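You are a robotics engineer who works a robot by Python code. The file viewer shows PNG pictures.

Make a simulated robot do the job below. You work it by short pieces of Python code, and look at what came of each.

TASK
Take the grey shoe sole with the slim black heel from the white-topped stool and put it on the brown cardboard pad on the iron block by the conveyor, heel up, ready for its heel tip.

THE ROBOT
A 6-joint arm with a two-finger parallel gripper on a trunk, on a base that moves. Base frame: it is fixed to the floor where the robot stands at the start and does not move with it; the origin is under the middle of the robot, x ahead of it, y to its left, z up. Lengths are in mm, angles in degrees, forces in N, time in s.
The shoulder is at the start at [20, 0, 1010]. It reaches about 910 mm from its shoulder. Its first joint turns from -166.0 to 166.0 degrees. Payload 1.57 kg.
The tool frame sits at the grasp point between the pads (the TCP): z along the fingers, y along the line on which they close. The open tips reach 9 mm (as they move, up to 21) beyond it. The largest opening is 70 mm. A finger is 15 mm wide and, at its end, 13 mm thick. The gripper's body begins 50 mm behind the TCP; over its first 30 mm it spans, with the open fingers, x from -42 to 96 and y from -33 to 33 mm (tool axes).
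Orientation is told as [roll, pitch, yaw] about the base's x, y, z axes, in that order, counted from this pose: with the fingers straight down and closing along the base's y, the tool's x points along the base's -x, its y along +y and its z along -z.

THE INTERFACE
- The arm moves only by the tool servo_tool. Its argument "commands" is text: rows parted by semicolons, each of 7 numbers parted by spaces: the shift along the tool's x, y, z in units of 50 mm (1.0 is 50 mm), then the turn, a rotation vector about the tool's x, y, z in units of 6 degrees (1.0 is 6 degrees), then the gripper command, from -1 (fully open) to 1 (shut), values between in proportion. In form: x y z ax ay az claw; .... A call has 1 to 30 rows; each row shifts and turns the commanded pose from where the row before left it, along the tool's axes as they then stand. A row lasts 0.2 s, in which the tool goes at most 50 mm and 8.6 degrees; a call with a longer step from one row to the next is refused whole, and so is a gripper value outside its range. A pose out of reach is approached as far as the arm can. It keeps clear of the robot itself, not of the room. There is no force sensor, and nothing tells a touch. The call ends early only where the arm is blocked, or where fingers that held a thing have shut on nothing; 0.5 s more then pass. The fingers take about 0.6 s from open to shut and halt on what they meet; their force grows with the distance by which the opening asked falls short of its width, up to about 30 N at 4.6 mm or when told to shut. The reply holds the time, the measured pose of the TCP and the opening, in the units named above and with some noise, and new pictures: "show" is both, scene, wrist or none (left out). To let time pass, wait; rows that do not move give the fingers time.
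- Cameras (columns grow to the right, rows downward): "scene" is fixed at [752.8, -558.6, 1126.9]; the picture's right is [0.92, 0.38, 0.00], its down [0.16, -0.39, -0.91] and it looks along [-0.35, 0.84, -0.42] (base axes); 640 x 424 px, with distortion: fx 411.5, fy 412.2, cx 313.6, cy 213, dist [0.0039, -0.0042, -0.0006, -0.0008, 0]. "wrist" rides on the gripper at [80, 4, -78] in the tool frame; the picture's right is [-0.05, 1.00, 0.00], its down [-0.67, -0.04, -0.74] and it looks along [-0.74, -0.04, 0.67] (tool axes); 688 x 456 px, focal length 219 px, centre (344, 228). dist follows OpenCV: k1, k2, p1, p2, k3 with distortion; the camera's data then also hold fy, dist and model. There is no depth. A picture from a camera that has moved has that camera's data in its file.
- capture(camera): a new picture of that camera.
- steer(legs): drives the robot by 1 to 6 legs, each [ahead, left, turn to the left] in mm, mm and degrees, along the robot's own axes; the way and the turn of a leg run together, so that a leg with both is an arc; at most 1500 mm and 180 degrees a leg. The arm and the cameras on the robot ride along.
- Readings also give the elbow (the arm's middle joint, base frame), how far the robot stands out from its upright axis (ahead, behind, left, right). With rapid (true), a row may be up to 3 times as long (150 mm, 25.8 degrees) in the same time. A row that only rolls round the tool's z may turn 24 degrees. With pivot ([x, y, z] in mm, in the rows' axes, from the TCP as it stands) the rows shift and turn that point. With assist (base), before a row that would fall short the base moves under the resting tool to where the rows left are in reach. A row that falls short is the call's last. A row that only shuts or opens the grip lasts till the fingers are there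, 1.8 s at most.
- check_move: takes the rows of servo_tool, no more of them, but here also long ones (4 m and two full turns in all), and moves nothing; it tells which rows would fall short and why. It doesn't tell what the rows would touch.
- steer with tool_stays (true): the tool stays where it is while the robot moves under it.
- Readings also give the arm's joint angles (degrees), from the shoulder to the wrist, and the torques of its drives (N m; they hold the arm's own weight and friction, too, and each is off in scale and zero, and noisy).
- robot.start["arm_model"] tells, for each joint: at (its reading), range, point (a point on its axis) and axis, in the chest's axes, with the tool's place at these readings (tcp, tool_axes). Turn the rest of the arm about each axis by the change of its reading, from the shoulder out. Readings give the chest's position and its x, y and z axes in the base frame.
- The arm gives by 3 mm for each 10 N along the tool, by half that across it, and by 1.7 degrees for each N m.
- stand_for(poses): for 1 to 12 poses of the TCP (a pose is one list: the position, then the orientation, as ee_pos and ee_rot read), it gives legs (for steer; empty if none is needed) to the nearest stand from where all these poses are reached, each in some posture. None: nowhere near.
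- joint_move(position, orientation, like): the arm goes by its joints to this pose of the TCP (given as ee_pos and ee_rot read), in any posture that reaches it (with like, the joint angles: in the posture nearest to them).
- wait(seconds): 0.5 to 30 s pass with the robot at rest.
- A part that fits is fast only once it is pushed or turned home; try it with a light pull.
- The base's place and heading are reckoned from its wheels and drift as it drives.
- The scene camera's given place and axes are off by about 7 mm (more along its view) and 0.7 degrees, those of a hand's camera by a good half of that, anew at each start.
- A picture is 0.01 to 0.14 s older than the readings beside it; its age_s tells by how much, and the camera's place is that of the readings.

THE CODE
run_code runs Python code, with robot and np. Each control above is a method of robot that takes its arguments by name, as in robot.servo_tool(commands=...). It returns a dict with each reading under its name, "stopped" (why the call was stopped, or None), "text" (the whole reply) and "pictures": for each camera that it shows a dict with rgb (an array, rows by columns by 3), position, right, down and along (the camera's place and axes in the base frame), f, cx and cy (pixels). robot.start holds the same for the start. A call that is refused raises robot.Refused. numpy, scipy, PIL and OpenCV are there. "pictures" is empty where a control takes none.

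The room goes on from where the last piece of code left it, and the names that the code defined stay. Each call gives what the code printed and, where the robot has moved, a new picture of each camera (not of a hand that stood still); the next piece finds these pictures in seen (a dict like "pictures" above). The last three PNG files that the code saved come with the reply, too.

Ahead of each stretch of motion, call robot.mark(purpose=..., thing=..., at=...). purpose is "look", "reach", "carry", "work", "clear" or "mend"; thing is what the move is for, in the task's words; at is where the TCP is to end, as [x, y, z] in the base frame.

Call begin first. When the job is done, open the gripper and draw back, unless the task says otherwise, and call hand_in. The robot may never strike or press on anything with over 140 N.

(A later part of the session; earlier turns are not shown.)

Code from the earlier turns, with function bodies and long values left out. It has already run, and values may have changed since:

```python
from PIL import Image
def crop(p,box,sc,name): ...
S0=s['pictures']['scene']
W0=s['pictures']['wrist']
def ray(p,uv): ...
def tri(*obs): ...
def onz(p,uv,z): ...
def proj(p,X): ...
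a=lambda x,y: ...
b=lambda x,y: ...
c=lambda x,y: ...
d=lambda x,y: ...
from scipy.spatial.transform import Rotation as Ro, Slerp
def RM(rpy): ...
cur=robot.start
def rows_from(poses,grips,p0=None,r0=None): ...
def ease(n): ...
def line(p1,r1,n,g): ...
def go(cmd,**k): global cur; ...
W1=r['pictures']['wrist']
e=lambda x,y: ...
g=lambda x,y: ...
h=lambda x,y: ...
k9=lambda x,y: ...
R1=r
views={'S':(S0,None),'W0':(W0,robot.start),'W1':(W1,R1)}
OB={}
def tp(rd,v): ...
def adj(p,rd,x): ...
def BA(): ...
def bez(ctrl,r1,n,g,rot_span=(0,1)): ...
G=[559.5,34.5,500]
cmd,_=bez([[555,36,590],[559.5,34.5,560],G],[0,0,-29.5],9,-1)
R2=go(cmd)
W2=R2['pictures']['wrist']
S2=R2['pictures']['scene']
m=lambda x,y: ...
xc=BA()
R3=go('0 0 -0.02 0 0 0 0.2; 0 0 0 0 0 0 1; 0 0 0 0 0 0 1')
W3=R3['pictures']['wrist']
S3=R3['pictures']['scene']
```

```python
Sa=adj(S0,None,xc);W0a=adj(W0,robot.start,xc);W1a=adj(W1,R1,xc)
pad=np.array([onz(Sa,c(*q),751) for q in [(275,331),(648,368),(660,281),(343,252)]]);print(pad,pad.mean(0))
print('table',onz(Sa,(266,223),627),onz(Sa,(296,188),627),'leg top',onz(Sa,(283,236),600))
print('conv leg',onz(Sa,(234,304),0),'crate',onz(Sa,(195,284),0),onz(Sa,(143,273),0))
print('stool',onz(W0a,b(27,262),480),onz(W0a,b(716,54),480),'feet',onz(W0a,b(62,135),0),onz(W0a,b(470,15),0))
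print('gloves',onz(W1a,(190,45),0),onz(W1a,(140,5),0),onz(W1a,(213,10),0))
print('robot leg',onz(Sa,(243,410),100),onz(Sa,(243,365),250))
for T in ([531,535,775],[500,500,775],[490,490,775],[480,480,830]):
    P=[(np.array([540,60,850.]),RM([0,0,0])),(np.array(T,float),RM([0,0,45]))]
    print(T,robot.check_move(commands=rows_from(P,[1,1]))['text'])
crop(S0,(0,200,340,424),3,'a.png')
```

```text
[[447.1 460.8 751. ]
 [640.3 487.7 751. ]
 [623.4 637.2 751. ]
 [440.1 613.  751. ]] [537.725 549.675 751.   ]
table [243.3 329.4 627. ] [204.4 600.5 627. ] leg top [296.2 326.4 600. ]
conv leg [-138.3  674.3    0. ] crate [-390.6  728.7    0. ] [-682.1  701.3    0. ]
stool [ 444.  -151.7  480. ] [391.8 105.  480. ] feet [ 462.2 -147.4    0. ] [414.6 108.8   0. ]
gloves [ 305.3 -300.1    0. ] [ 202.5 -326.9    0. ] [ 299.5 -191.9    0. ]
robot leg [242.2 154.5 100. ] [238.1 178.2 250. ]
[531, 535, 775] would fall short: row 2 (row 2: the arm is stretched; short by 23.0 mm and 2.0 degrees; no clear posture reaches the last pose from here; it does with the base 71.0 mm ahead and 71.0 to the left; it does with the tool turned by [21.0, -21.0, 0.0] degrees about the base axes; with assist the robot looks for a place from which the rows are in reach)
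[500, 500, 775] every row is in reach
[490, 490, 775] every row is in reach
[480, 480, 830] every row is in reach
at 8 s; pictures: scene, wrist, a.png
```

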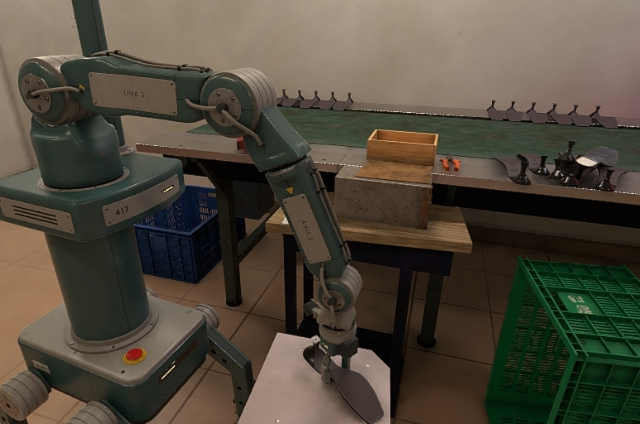

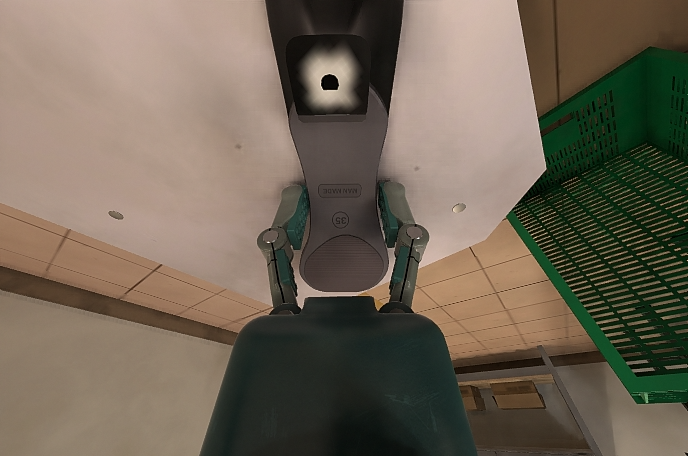

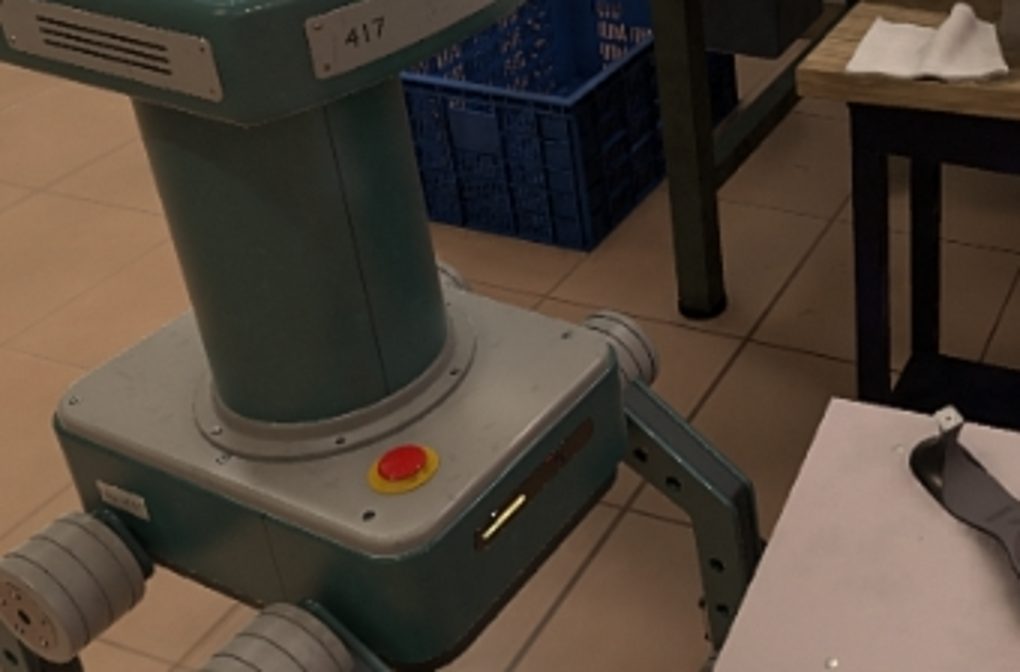

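```python
T=[560,38,580]
robot.mark(purpose='carry',thing='grey shoe sole with the slim black heel',at=T)
p0=np.array(cur['ee_pos']);Rr=RM(cur['ee_rot'])
P=[(p0+(np.array(T)-p0)*u,Rr) for u in (.04,.15,.4,.72,1)]
R4=go(rows_from(P,[1]*5))
W4=R4['pictures']['wrist'];S4=R4['pictures']['scene']
crop(W4,(220,60,480,300),4,'a.png');crop(S4,(280,280,420,424),7,'b.png')
```

```text
t: 9.7
ee_pos: [559.7, 37.9, 579.2]
ee_rot: [0.2, 0.4, -29.5]
finger_gap: 40.5
joint angles: [-3.8, 72.5, 0.0, 82.9, 0.9, 24.5, 32.5]
joint torques: [0.46, -24.61, 0.61, -4.26, 0.1, -0.2, -0.17]
elbow: [379.0, 23.9, 1080.5]
joints allow a turn about the tool's z of: [140.0, -200.0]
robot x, y, heading: [-1.5, -2.7, 0.0]
stands out: [608.0, 324.0, 306.0, 285.0]
chest position: [0.8, 1.1, 1009.8]
chest axes: [[1.0, 0.0, -0.0018], [0.0, 1.0, -0.0009], [0.0018, 0.0009, 1.0]]
at 10 s; pictures: scene, wrist, a.png, b.png
```

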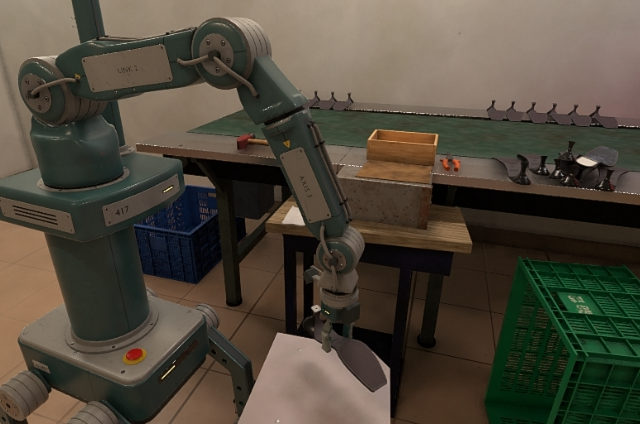

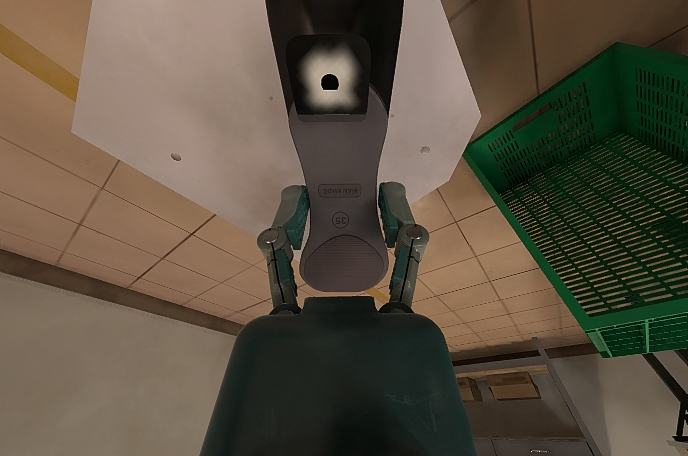

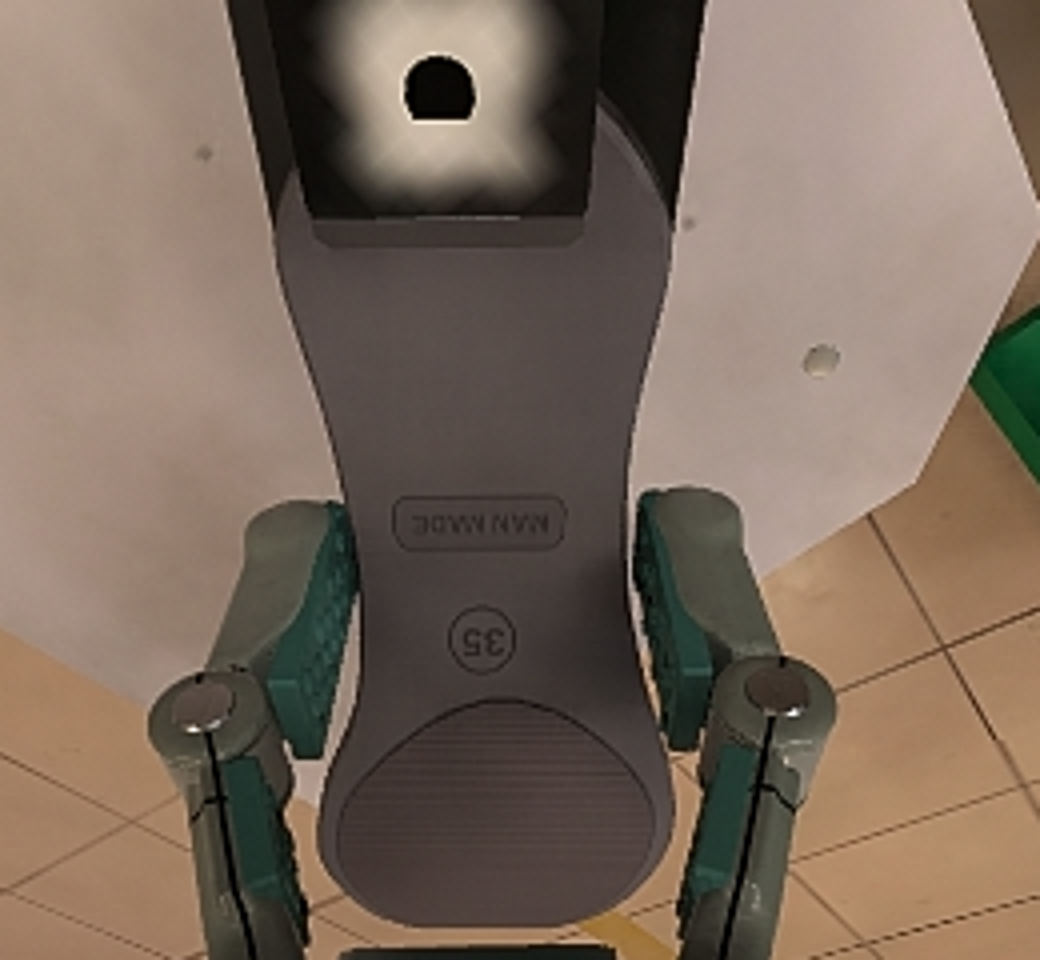

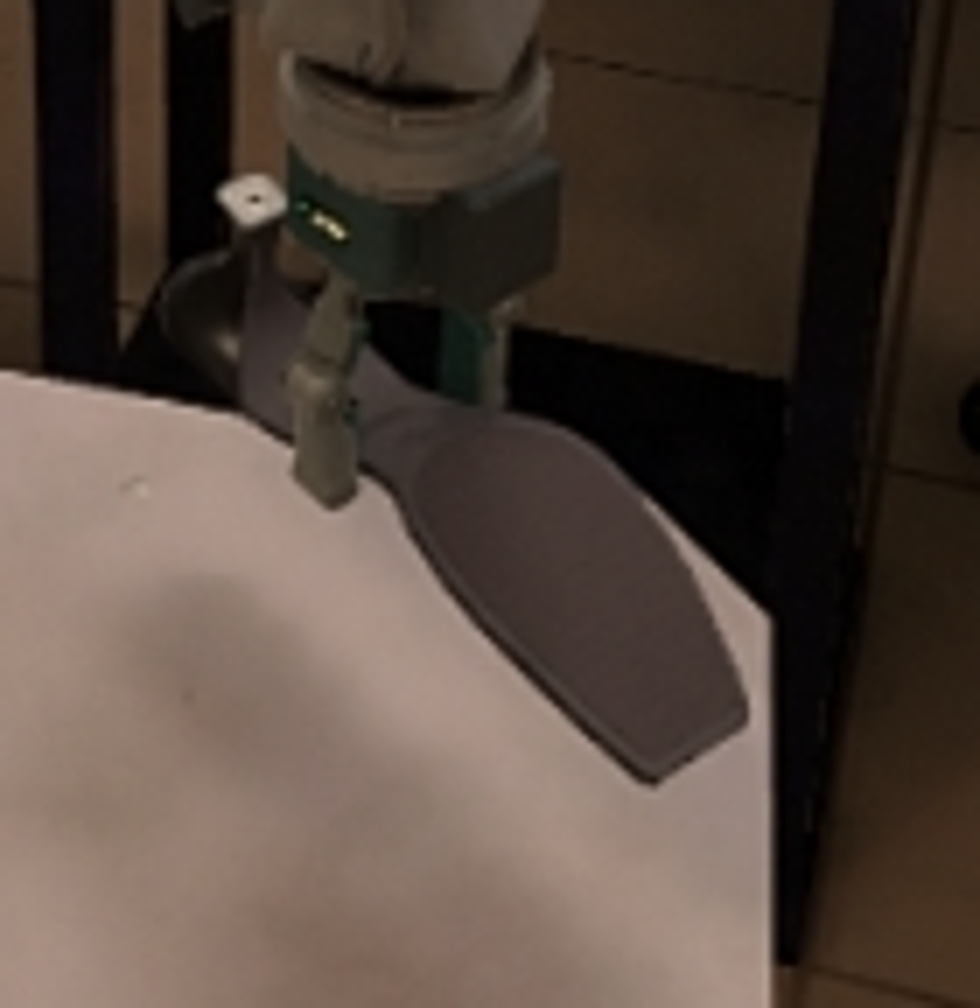

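```python
T=[435,480,855]
cmd,P=bez([[556,50,820],[490,250,875],T],[0.2,0.3,46],18,1)
print(np.array([p for p,_ in P]).round())
ck=robot.check_move(commands=cmd)['text'];print(ck)
assert ck.startswith('every')
robot.mark(purpose='carry',thing='grey shoe sole with the slim black heel',at=T)
R5=go(cmd);W5=R5['pictures']['wrist'];S5=R5['pictures']['scene']
Image.fromarray(W5['rgb']).resize((1376,912),Image.BICUBIC).save('a.png')
if R5['stopped'] is None and R5['finger_gap']>35:
    robot.mark(purpose='carry',thing='grey shoe sole with the slim black heel',at=[505,480,855])
    cur=R6=robot.steer(legs=[[70,0,0]]);print(R6['text'])
    W6=robot.capture(camera='wrist')['pictures']['wrist'];S6=R6['pictures']['scene']
    Image.fromarray(W6['rgb']).resize((1376,912),Image.BICUBIC).save('b.png')
    crop(S6,(320,80,460,220),7,'c.png')
```

```text
[[560.  38. 588.]
 [559.  40. 607.]
 [558.  44. 634.]
 [555.  54. 670.]
 [549.  70. 709.]
 [542.  92. 745.]
 [534. 120. 776.]
 [524. 153. 801.]
 [513. 189. 821.]
 [502. 228. 836.]
 [491. 267. 846.]
 [479. 308. 853.]
 [468. 349. 857.]
 [457. 390. 859.]
 [448. 426. 858.]
 [441. 453. 857.]
 [437. 471. 856.]
 [435. 480. 855.]]
every row is in reach
t: 13.9
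ee_pos: [433.4, 480.4, 854.9]
ee_rot: [-0.1, 0.1, 46.0]
finger_gap: 40.5
joint angles: [-49.2, 51.7, 0.0, 70.3, 0.0, 57.9, 3.0]
joint torques: [0.7, -25.49, 0.56, -7.38, 0.18, -0.18, -0.14]
elbow: [222.9, 236.6, 1204.8]
joints allow a turn about the tool's z of: [170.0, -170.0]
robot x, y, heading: [-1.5, -2.7, 0.0]
stands out: [491.0, 326.0, 539.0, 285.0]
chest position: [1.7, 3.9, 1009.4]
chest axes: [[1.0, 0.0, -0.0012], [0.0, 1.0, -0.0028], [0.0012, 0.0028, 1.0]]
t: 15.0
ee_pos: [502.6, 480.6, 853.0]
ee_rot: [-0.1, 0.0, 46.0]
finger_gap: 40.5
joint angles: [-49.2, 51.7, 0.0, 70.4, 0.0, 57.8, 3.1]
joint torques: [0.83, -25.24, 0.37, -7.63, 0.04, -0.18, -0.14]
elbow: [287.3, 233.2, 1201.7]
robot x, y, heading: [68.5, 1.6, -0.1]
stands out: [491.0, 352.0, 539.0, 286.0]
chest position: [71.2, 3.1, 1008.8]
chest axes: [[1.0, 0.0003, -0.0012], [-0.0003, 1.0, -0.0028], [0.0012, 0.0028, 1.0]]
at 15 s; pictures: scene, wrist, a.png, b.png, c.png
```

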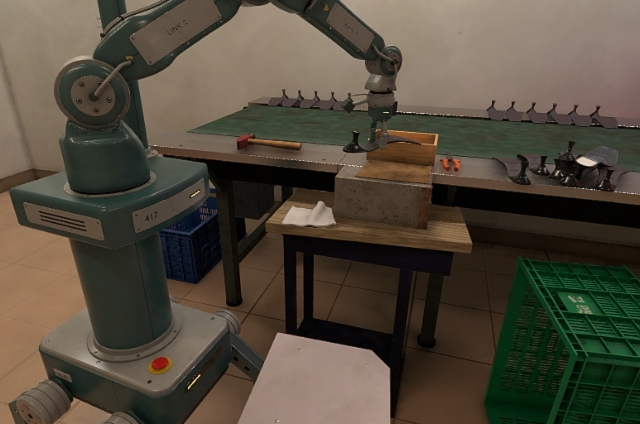

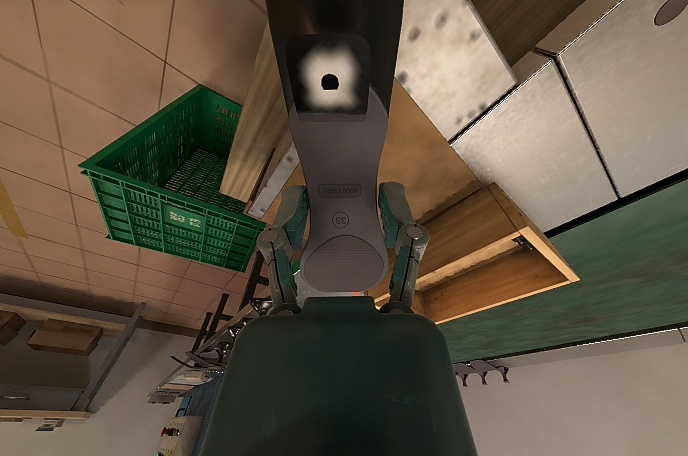

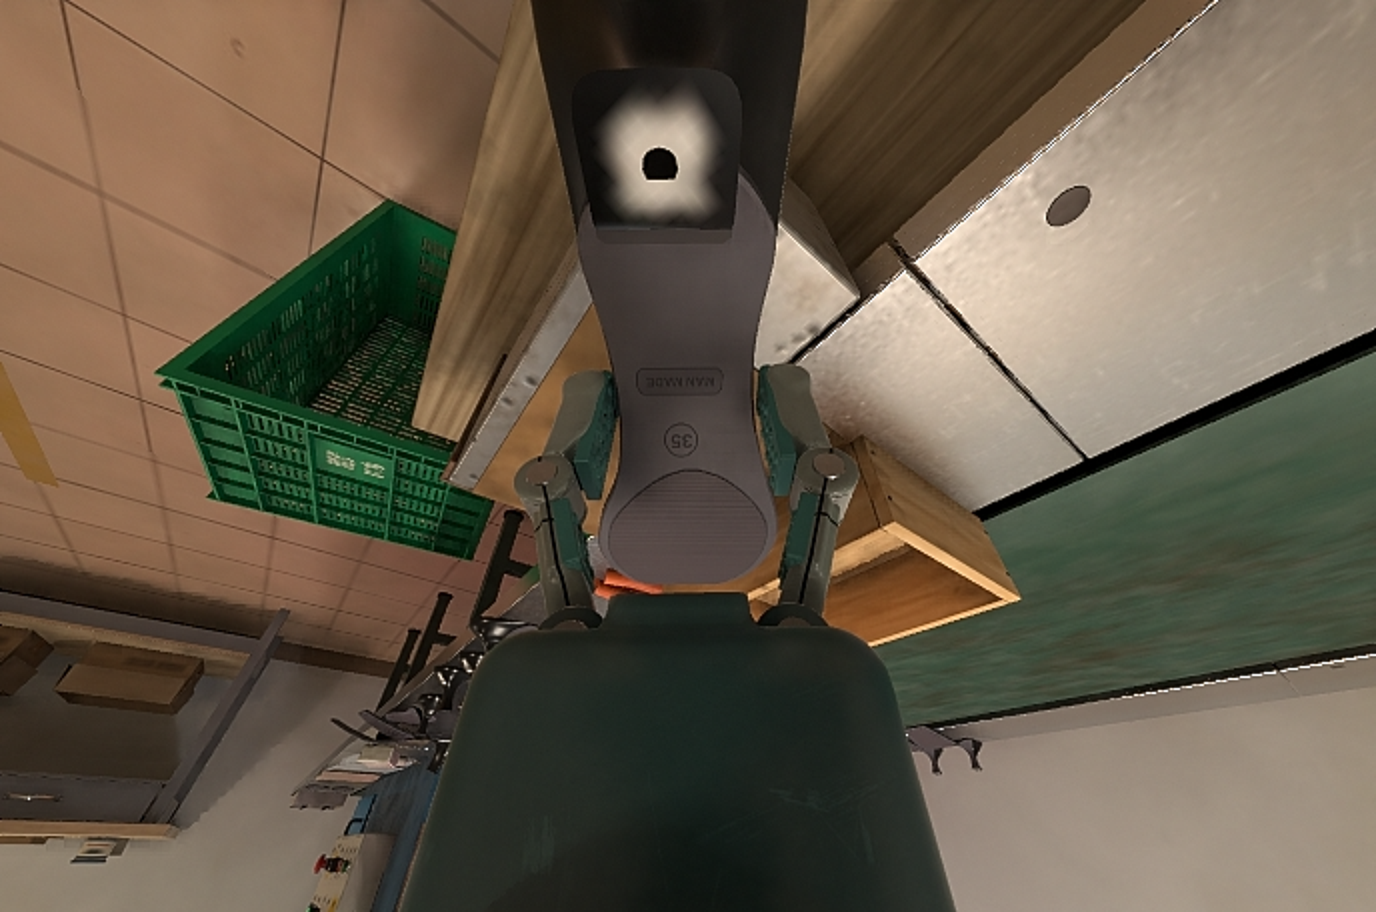

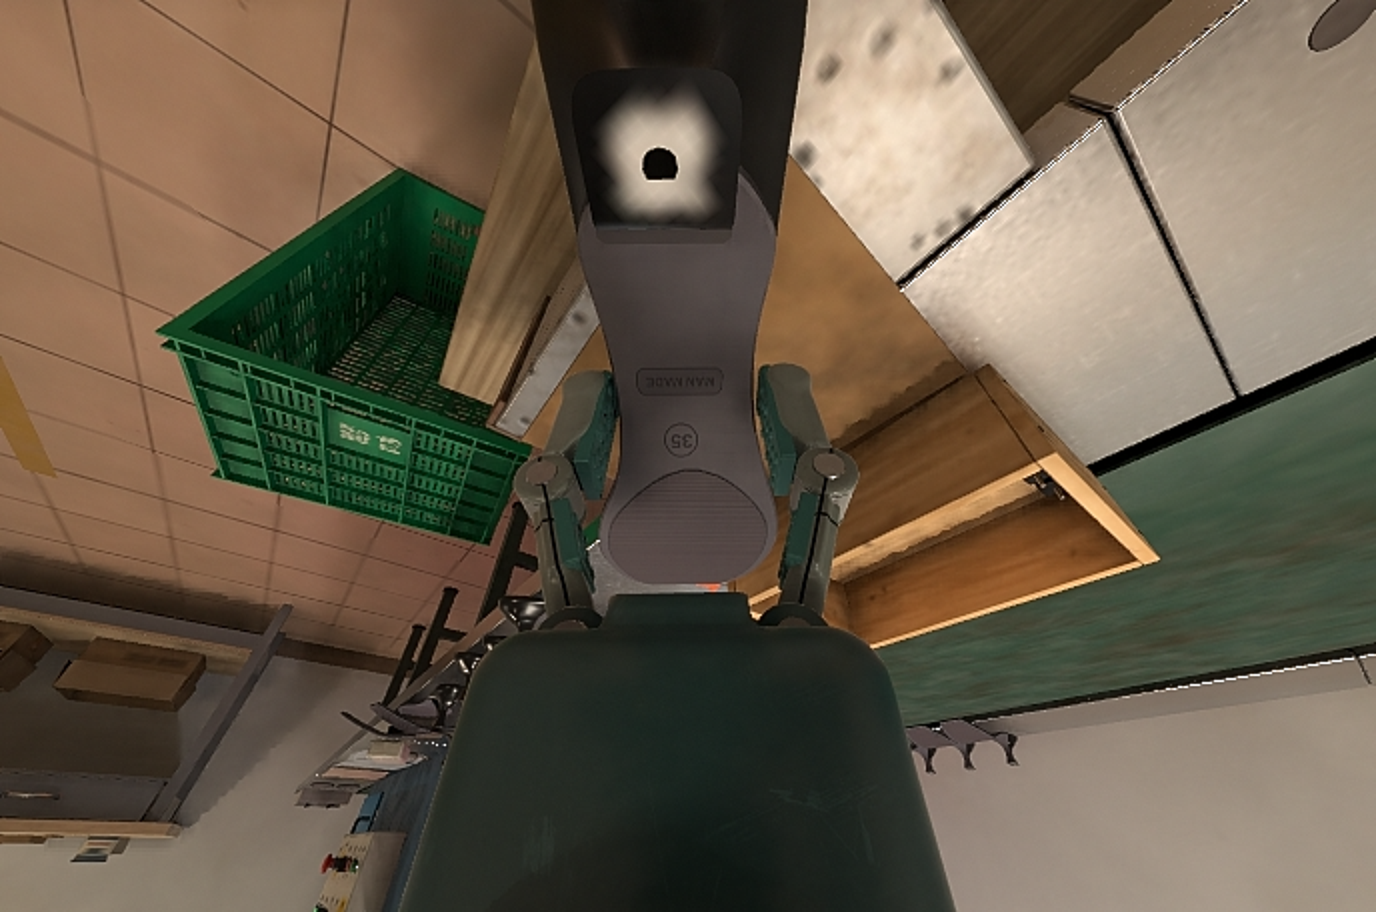

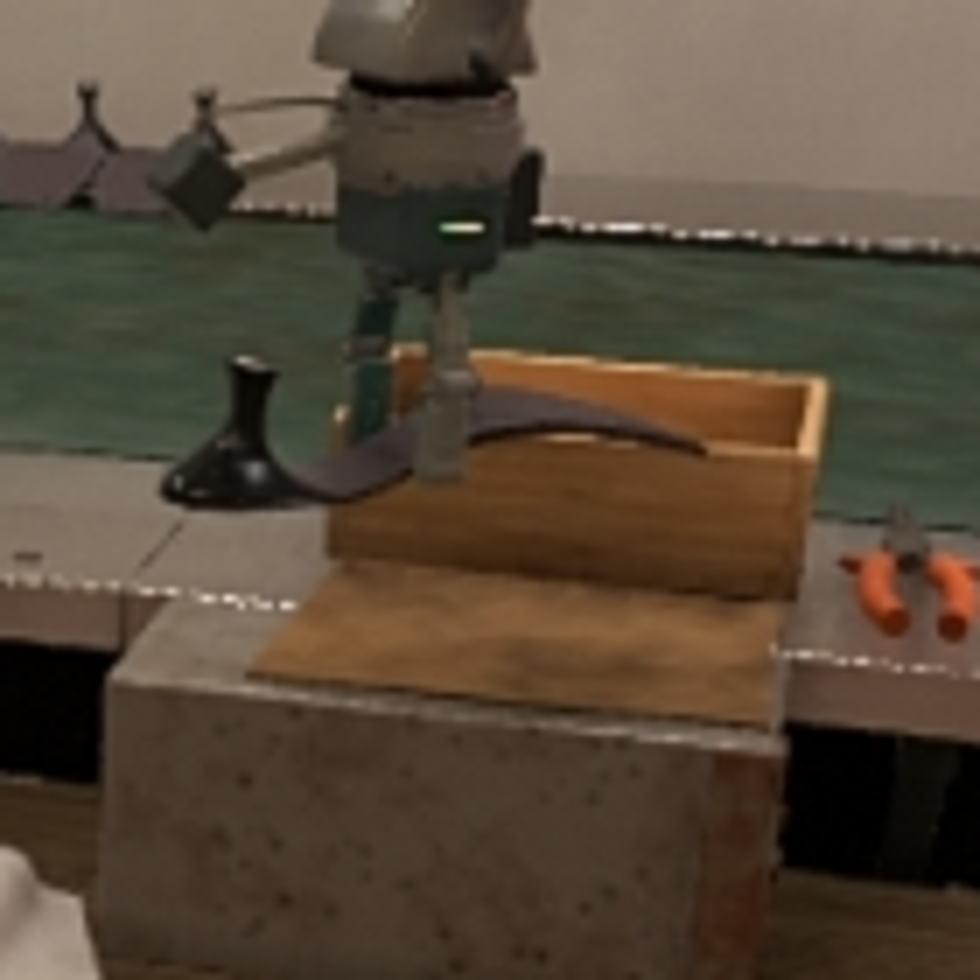

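```python
t2=lambda x,y:((x+.5)/2-.5,(y+.5)/2-.5)
s7=lambda x,y:(320+(x+.5)/7-.5,80+(y+.5)/7-.5)
views['W5']=(W5,R5);views['W6']=(W6,R6)
OB['boxFL']={'S':c(378,97),'W5':t2(1020,599),'W6':t2(1159,560)}
OB['boxNLbot']={'S':c(334,247),'W5':t2(862,436),'W6':t2(989,363)}
OB['blockFL']={'S':c(220,279),'W5':t2(860,296),'W6':t2(1034,167)}
OB['table'].update({'W5':t2(413,426),'W6':t2(440,383)})
OB['pad'].update({'W5':t2(472,491),'W6':t2(521,439)})
OB['disc']={'S':c(120,247),'W5':t2(1068,205)}
xc=BA()
Sa=adj(S0,None,xc);W5a=adj(W5,R5,xc);W6a=adj(W6,R6,xc)
for z in (749,752):
    print(z,'S',[onz(Sa,c(*q),z) for q in [(275,331),(648,368),(660,281),(343,252)]])
    print('left edge',[onz(W6a,t2(*q),z) for q in [(791,155),(900,288),(968,371)]],'front',[onz(W6a,t2(*q),z) for q in [(600,325),(521,439)]],[onz(W5a,t2(*q),z) for q in [(593,305),(472,491)]],'back',[onz(W6a,t2(*q),z) for q in [(950,361),(835,435),(840,448)]])
def intool(X):return RM(R3['ee_rot']).T@(np.array(X)-R3['ee_pos'])
W1a=adj(W1,R1,xc)
for n,X in [('heeltip',[503,69.2,527.5]),('toe1',[672.7,-14.4,483]),('toe2',[654.7,-42.5,483]),('back',onz(W1a,e(582,218),483))]:
    v=intool(X);uv=proj(Sa,tp(R6,v));print(n,v.round(1),((uv-[320,80]+.5)*7).round())
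```

```text
[ 1.73  6.84 -7.39  0.44 -0.29  0.25  1.67  1.21 -1.    0.16 -0.15 -0.32] 46.33365291914271 [-0.2  0.3  0.7 -0.5 -0.7  1.1 -0.4  1.4 -0.4  0.9 -1.5  1.1]
ch1 [605.4 136.  481.2]
ch2 [654.7 101.  480.1]
screw1 [461.2  77.  480.6]
screw2 [611.1  91.  479.8]
screw3 [ 499.  -100.2  479.3]
screw4 [637.6 -87.2 480.1]
heeltip [503.6  69.7 527.8]
logo [554.   38.7 489.1]
size [567.2  30.9 495.9]
speck [510.3   7.3 479.9]
toe1 [671.9 -15.9 482.8]
toe2 [653.6 -43.9 483.1]
tread [575.4  28.9 499.8]
blockbot [655.5 467.5 630.5]
blocktop [652.9 468.3 750.2]
pad [645.1 482.3 754.4]
table [771.6 436.1 630. ]
speck2 [565.4  77.9 484.7]
boxFL [423.1 766.2 813.3]
boxNLbot [436.2 625.6 752.4]
blockFL [392.2 550.1 748.3]
disc [319.  571.1 752.7]
749 S [array([448.4, 472.5, 749. ]), array([644.2, 496.1, 749. ]), array([628.4, 649.4, 749. ]), array([442.2, 628.6, 749. ])]
left edge [array([450.5, 482.9, 749. ]), array([447.6, 558. , 749. ]), array([445. , 625.9, 749. ])] front [array([553.5, 472.9, 749. ]), array([650.5, 483. , 749. ])] [array([478. , 465.9, 749. ]), array([653.3, 484.7, 749. ])] back [array([448.8, 612.9, 749. ]), array([518.2, 617. , 749. ]), array([522.4, 629.1, 749. ])]
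752 S [array([450.9, 464.2, 752. ]), array([645.1, 487.6, 752. ]), array([629.4, 639.6, 752. ]), array([444.7, 619.1, 752. ])]
left edge [array([450.3, 482. , 752. ]), array([447.5, 555.8, 752. ]), array([445. , 622.6, 752. ])] front [array([551.7, 472.1, 752. ]), array([647.1, 482. , 752. ])] [array([476.3, 465.2, 752. ]), array([648.7, 483.7, 752. ])] back [array([448.7, 609.8, 752. ]), array([517. , 613.9, 752. ]), array([521.1, 625.8, 752. ])]
heeltip [ 66.3   0.6 -25. ] [251. 368.]
toe1 [-122.8   11.2   18.6] [659. 432.]
toe2 [-121.   -22.1   18.5] [707. 452.]
back [98.7  2.5 19.7] [163. 498.]
at 15 s; pictures: none, as the robot has not moved
```

```python
T=[529,537.5,776.5]
cmd,P=bez([[527,534,835],[529,537.5,815],[529,537.5,782]],[0.2,0.3,42.6],7,1)
P+=[(np.array([529,537.5,779.]),P[-1][1]),(np.array(T),P[-1][1])]
cmd=rows_from(P,[1]*len(P))
ck=robot.check_move(commands=cmd)['text'];print(ck)
assert ck.startswith('every')
robot.mark(purpose='carry',thing='grey shoe sole with the slim black heel',at=T)
R7=go(cmd);W7=R7['pictures']['wrist'];S7=R7['pictures']['scene']
Image.fromarray(W7['rgb']).resize((1376,912),Image.BICUBIC).save('a.png')
crop(S7,(335,110,455,200),9,'b.png')
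```

```text
every row is in reach
t: 17.6
ee_pos: [529.0, 536.8, 776.0]
ee_rot: [0.5, 0.4, 42.8]
finger_gap: 40.5
joint angles: [-50.5, 70.5, 0.0, 45.7, 0.7, 64.0, 7.4]
joint torques: [0.46, -28.38, 0.45, -7.91, 0.11, -0.1, -0.17]
elbow: [313.4, 274.3, 1096.3]
joints allow a turn about the tool's z of: [160.0, -180.0]
robot x, y, heading: [68.7, 1.6, -0.1]
stands out: [518.0, 352.0, 593.0, 286.0]
chest position: [71.4, 3.4, 1008.8]
chest axes: [[1.0, 0.0003, -0.0014], [-0.0003, 1.0, -0.003], [0.0014, 0.003, 1.0]]
at 18 s; pictures: scene, wrist, a.png, b.png
```

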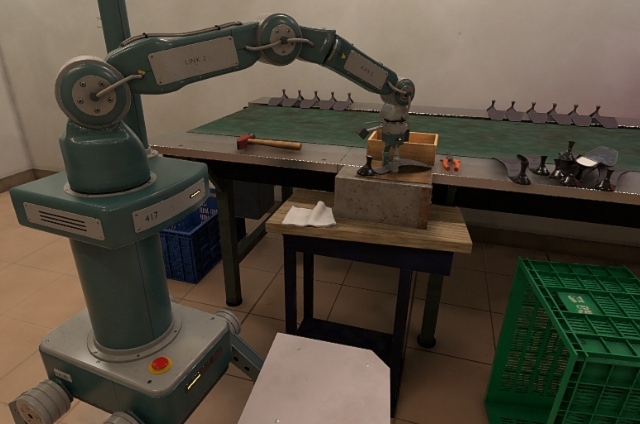

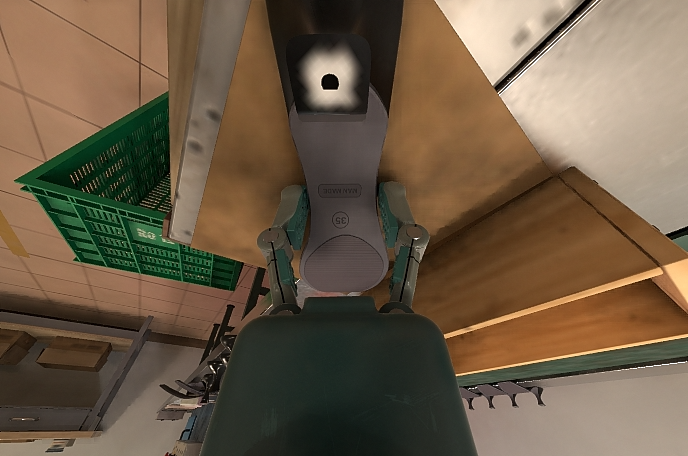

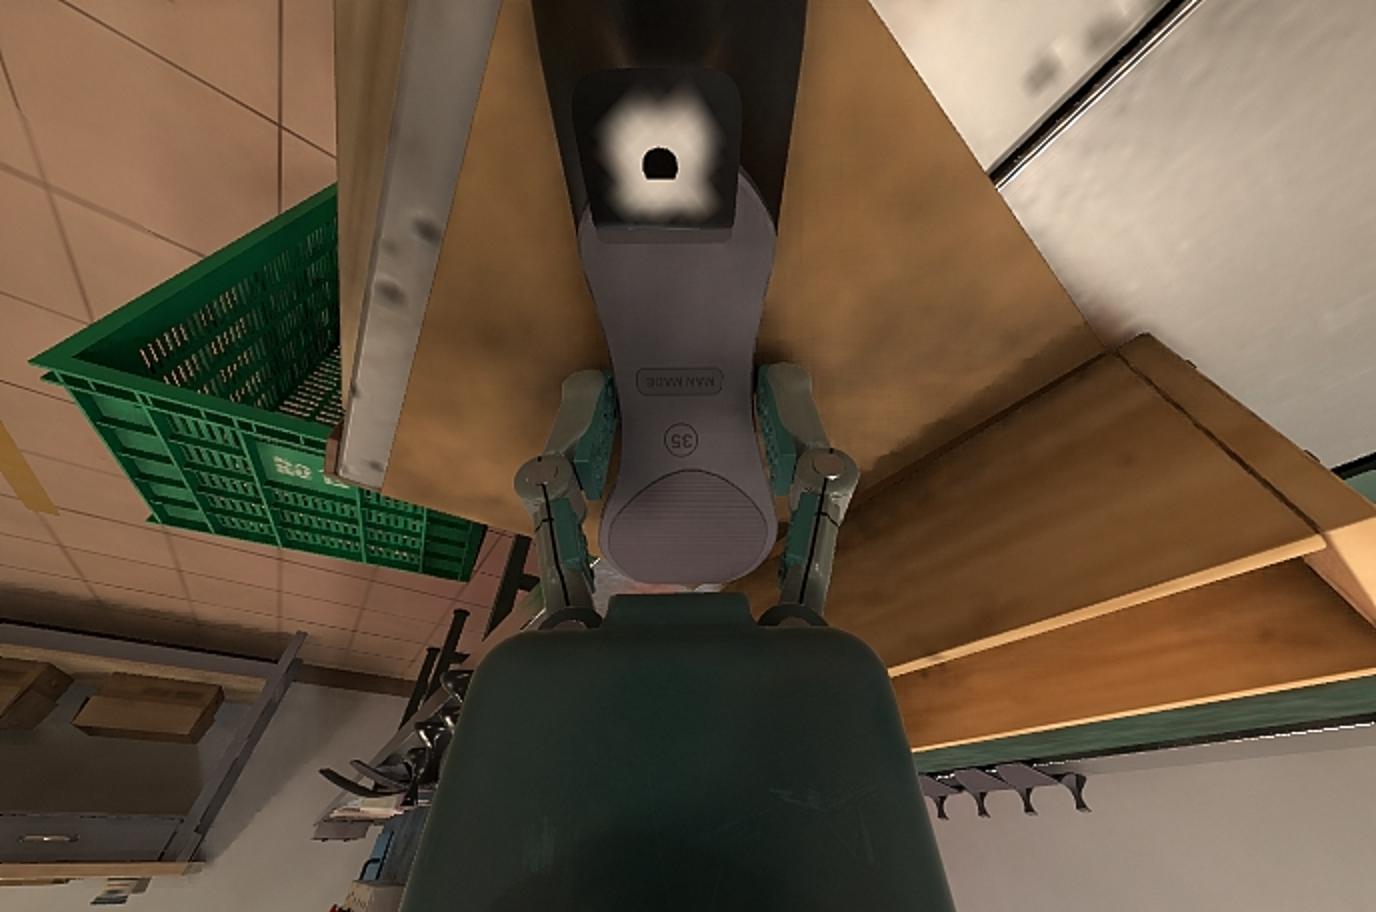

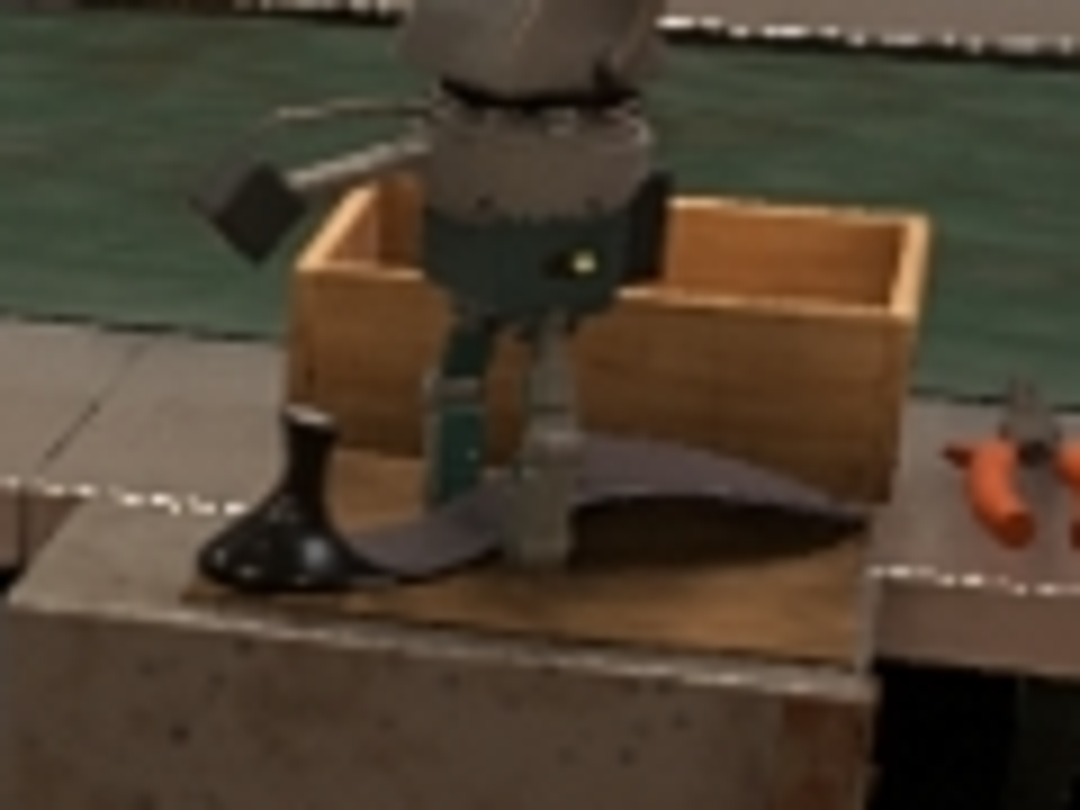

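```python
W7a=adj(W7,R7,xc)
def dl(P,A,B):
    t=(B-A)[:2];t=t/np.linalg.norm(t);v=(P-A)[:2];return round(float(t[0]*v[1]-t[1]*v[0]),1)
for z in (748,750,752,754,756):
    L6=[onz(W6a,t2(*q),z) for q in [(791,155),(968,371)]];F6=[onz(W6a,t2(*q),z) for q in [(600,325),(521,439)]]
    L7=[onz(W7a,t2(*q),z) for q in [(870,2),(1105,348)]];F7=[onz(W7a,t2(*q),z) for q in [(501,2),(420,335),(381,492)]]
    print(z,[dl(P,*L6) for P in L7],[dl(P,*F6) for P in F7],L7,F7)
for z in (752,754):
  for nm,A_,B_ in [('blockFLseam',(900,288),(996,187))]: print(tri((W6a,t2(*A_)),(W7a,t2(*B_))))
print(tri((W6a,t2(989,363)),(W7a,t2(1146,332))),tri((W6a,t2(521,439)),(W7a,t2(381,492))))
```

```text
748 [1.9, 2.0] [-1.8, -1.2, -0.8] [array([447.5, 512.8, 748. ]), array([443.1, 626.2, 748. ])] [array([488. , 464.5, 748. ]), array([565.1, 473.1, 748. ]), array([650.3, 482.4, 748. ])]
750 [1.5, 1.5] [-0.9, -0.3, 0.1] [array([447.8, 512.3, 750. ]), array([443.5, 623.6, 750. ])] [array([487.6, 464.9, 750. ]), array([563.2, 473.4, 750. ]), array([646.8, 482.4, 750. ])]
752 [1.1, 1.1] [-0.1, 0.5, 0.9] [array([448.1, 511.8, 752. ]), array([444., 621., 752.])] [array([487.2, 465.3, 752. ]), array([561.4, 473.6, 752. ]), array([643.4, 482.5, 752. ])]
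754 [0.7, 0.7] [0.7, 1.4, 1.7] [array([448.5, 511.3, 754. ]), array([444.4, 618.4, 754. ])] [array([486.8, 465.7, 754. ]), array([559.5, 473.9, 754. ]), array([640. , 482.6, 754. ])]
756 [0.2, 0.2] [1.5, 2.1, 2.5] [array([448.8, 510.9, 756. ]), array([444.8, 615.8, 756. ])] [array([486.3, 466.1, 756. ]), array([557.7, 474.1, 756. ]), array([636.6, 482.7, 756. ])]
(array([447.4, 552.5, 756.9]), [0.2, 0.2])
(array([447.4, 552.5, 756.9]), [0.2, 0.2])
(array([435.6, 623.8, 752.5]), [0.6, 0.6]) (array([650.8, 482.7, 748.2]), [0.6, 0.6])
at 18 s; pictures: none, as the robot has not moved
```

```python
T=[485,480,900]
robot.mark(purpose='clear',thing='grey shoe sole with the slim black heel',at=T)
p0=np.array(cur['ee_pos']);Rr=RM(cur['ee_rot'])
_,P=bez([p0+[0,0,60],p0+[-5,-6,100],T],cur['ee_rot'],7,-1)
dn=p0-[0,0,1]
P=[(dn,Rr)]*4+P
cmd=rows_from(P,[1,-0.4,-1,-1]+[-1]*7)
ck=robot.check_move(commands=cmd)['text'];print(ck)
assert ck.startswith('every')
R8=go(cmd);W8=R8['pictures']['wrist'];S8=R8['pictures']['scene']
crop(W8,(200,20,520,280),4,'a.png')
crop(S8,(335,110,455,200),9,'b.png')
```

```text
every row is in reach
t: 20.7
ee_pos: [483.5, 480.3, 899.0]
ee_rot: [0.4, 0.3, 42.8]
finger_gap: 69.5
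joint angles: [-50.4, 46.3, 0.0, 72.6, 0.5, 61.2, 7.4]
joint torques: [0.38, -24.0, 0.49, -7.66, 0.06, -0.13, -0.13]
elbow: [272.6, 221.5, 1234.1]
joints allow a turn about the tool's z of: [160.0, -180.0]
robot x, y, heading: [68.6, 1.6, -0.1]
stands out: [473.0, 352.0, 538.0, 286.0]
chest position: [71.2, 2.9, 1008.8]
chest axes: [[1.0, 0.0003, -0.0012], [-0.0003, 1.0, -0.0026], [0.0012, 0.0026, 1.0]]
at 21 s; pictures: scene, wrist, a.png, b.png
```

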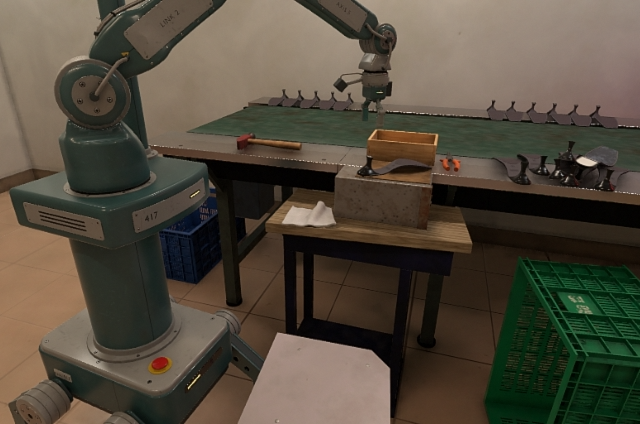

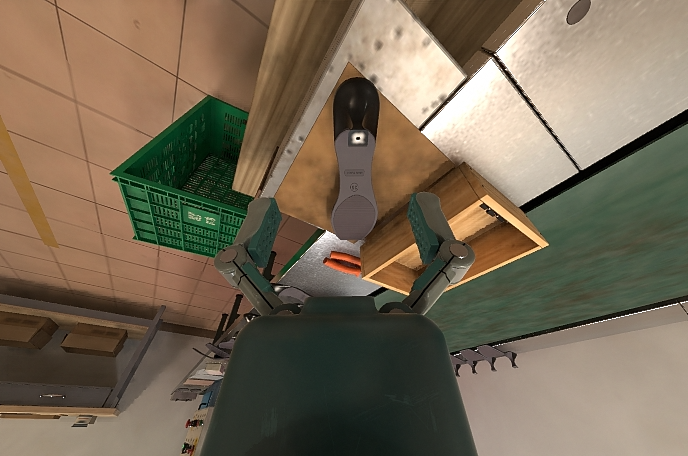

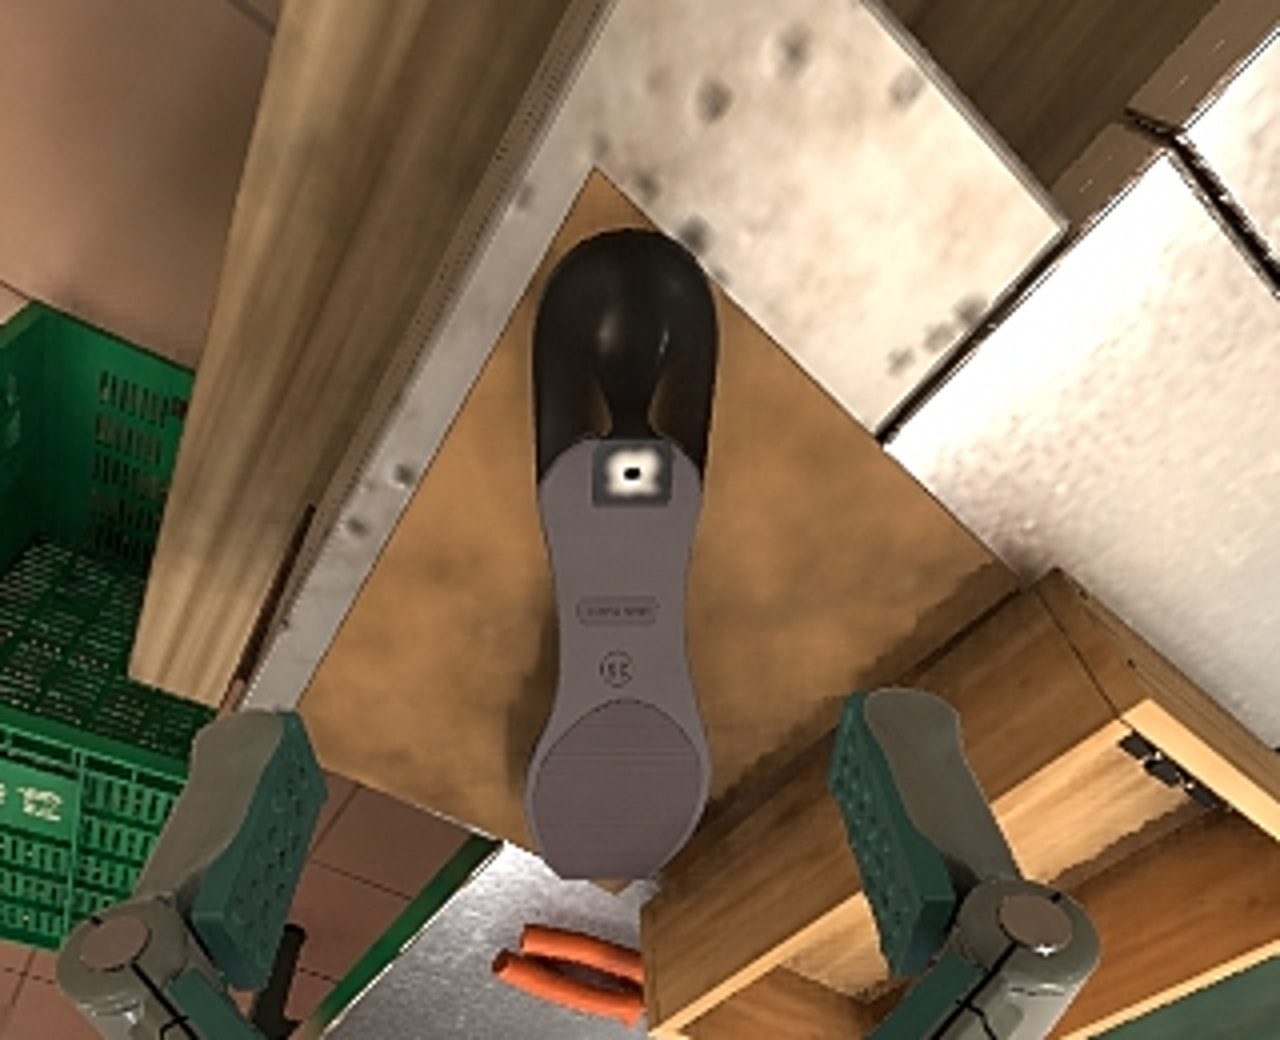

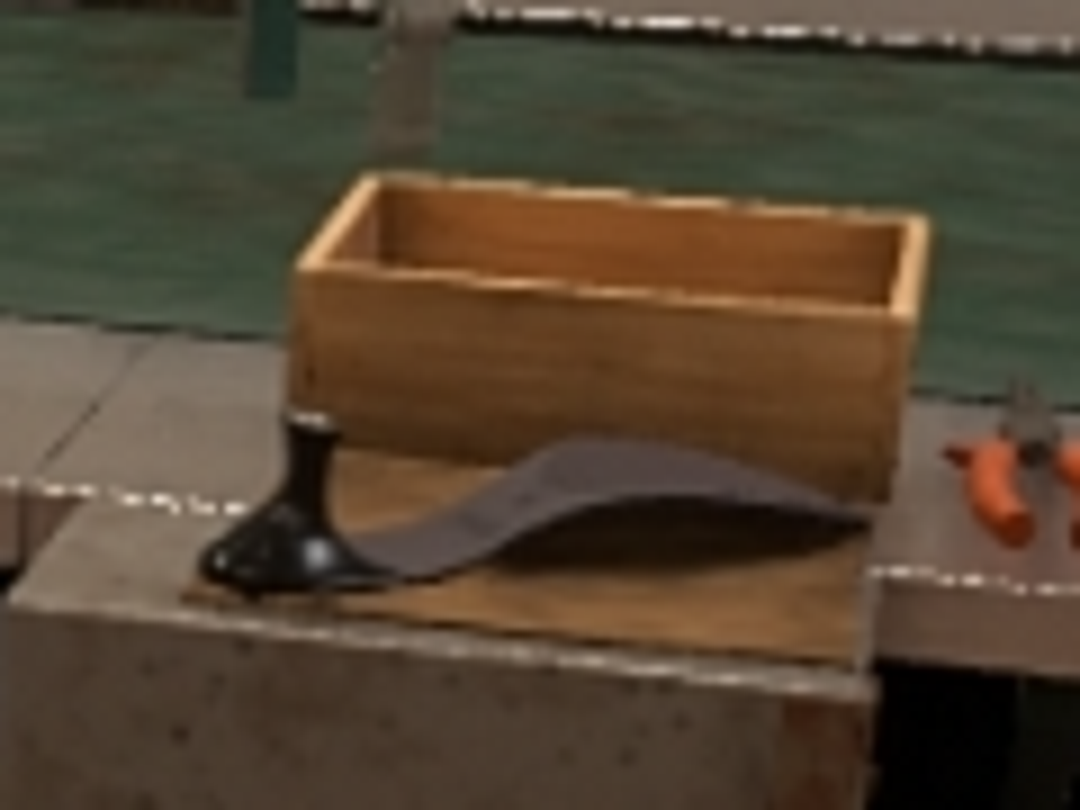

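Request:
hand_in()

```text
Handed in.
```

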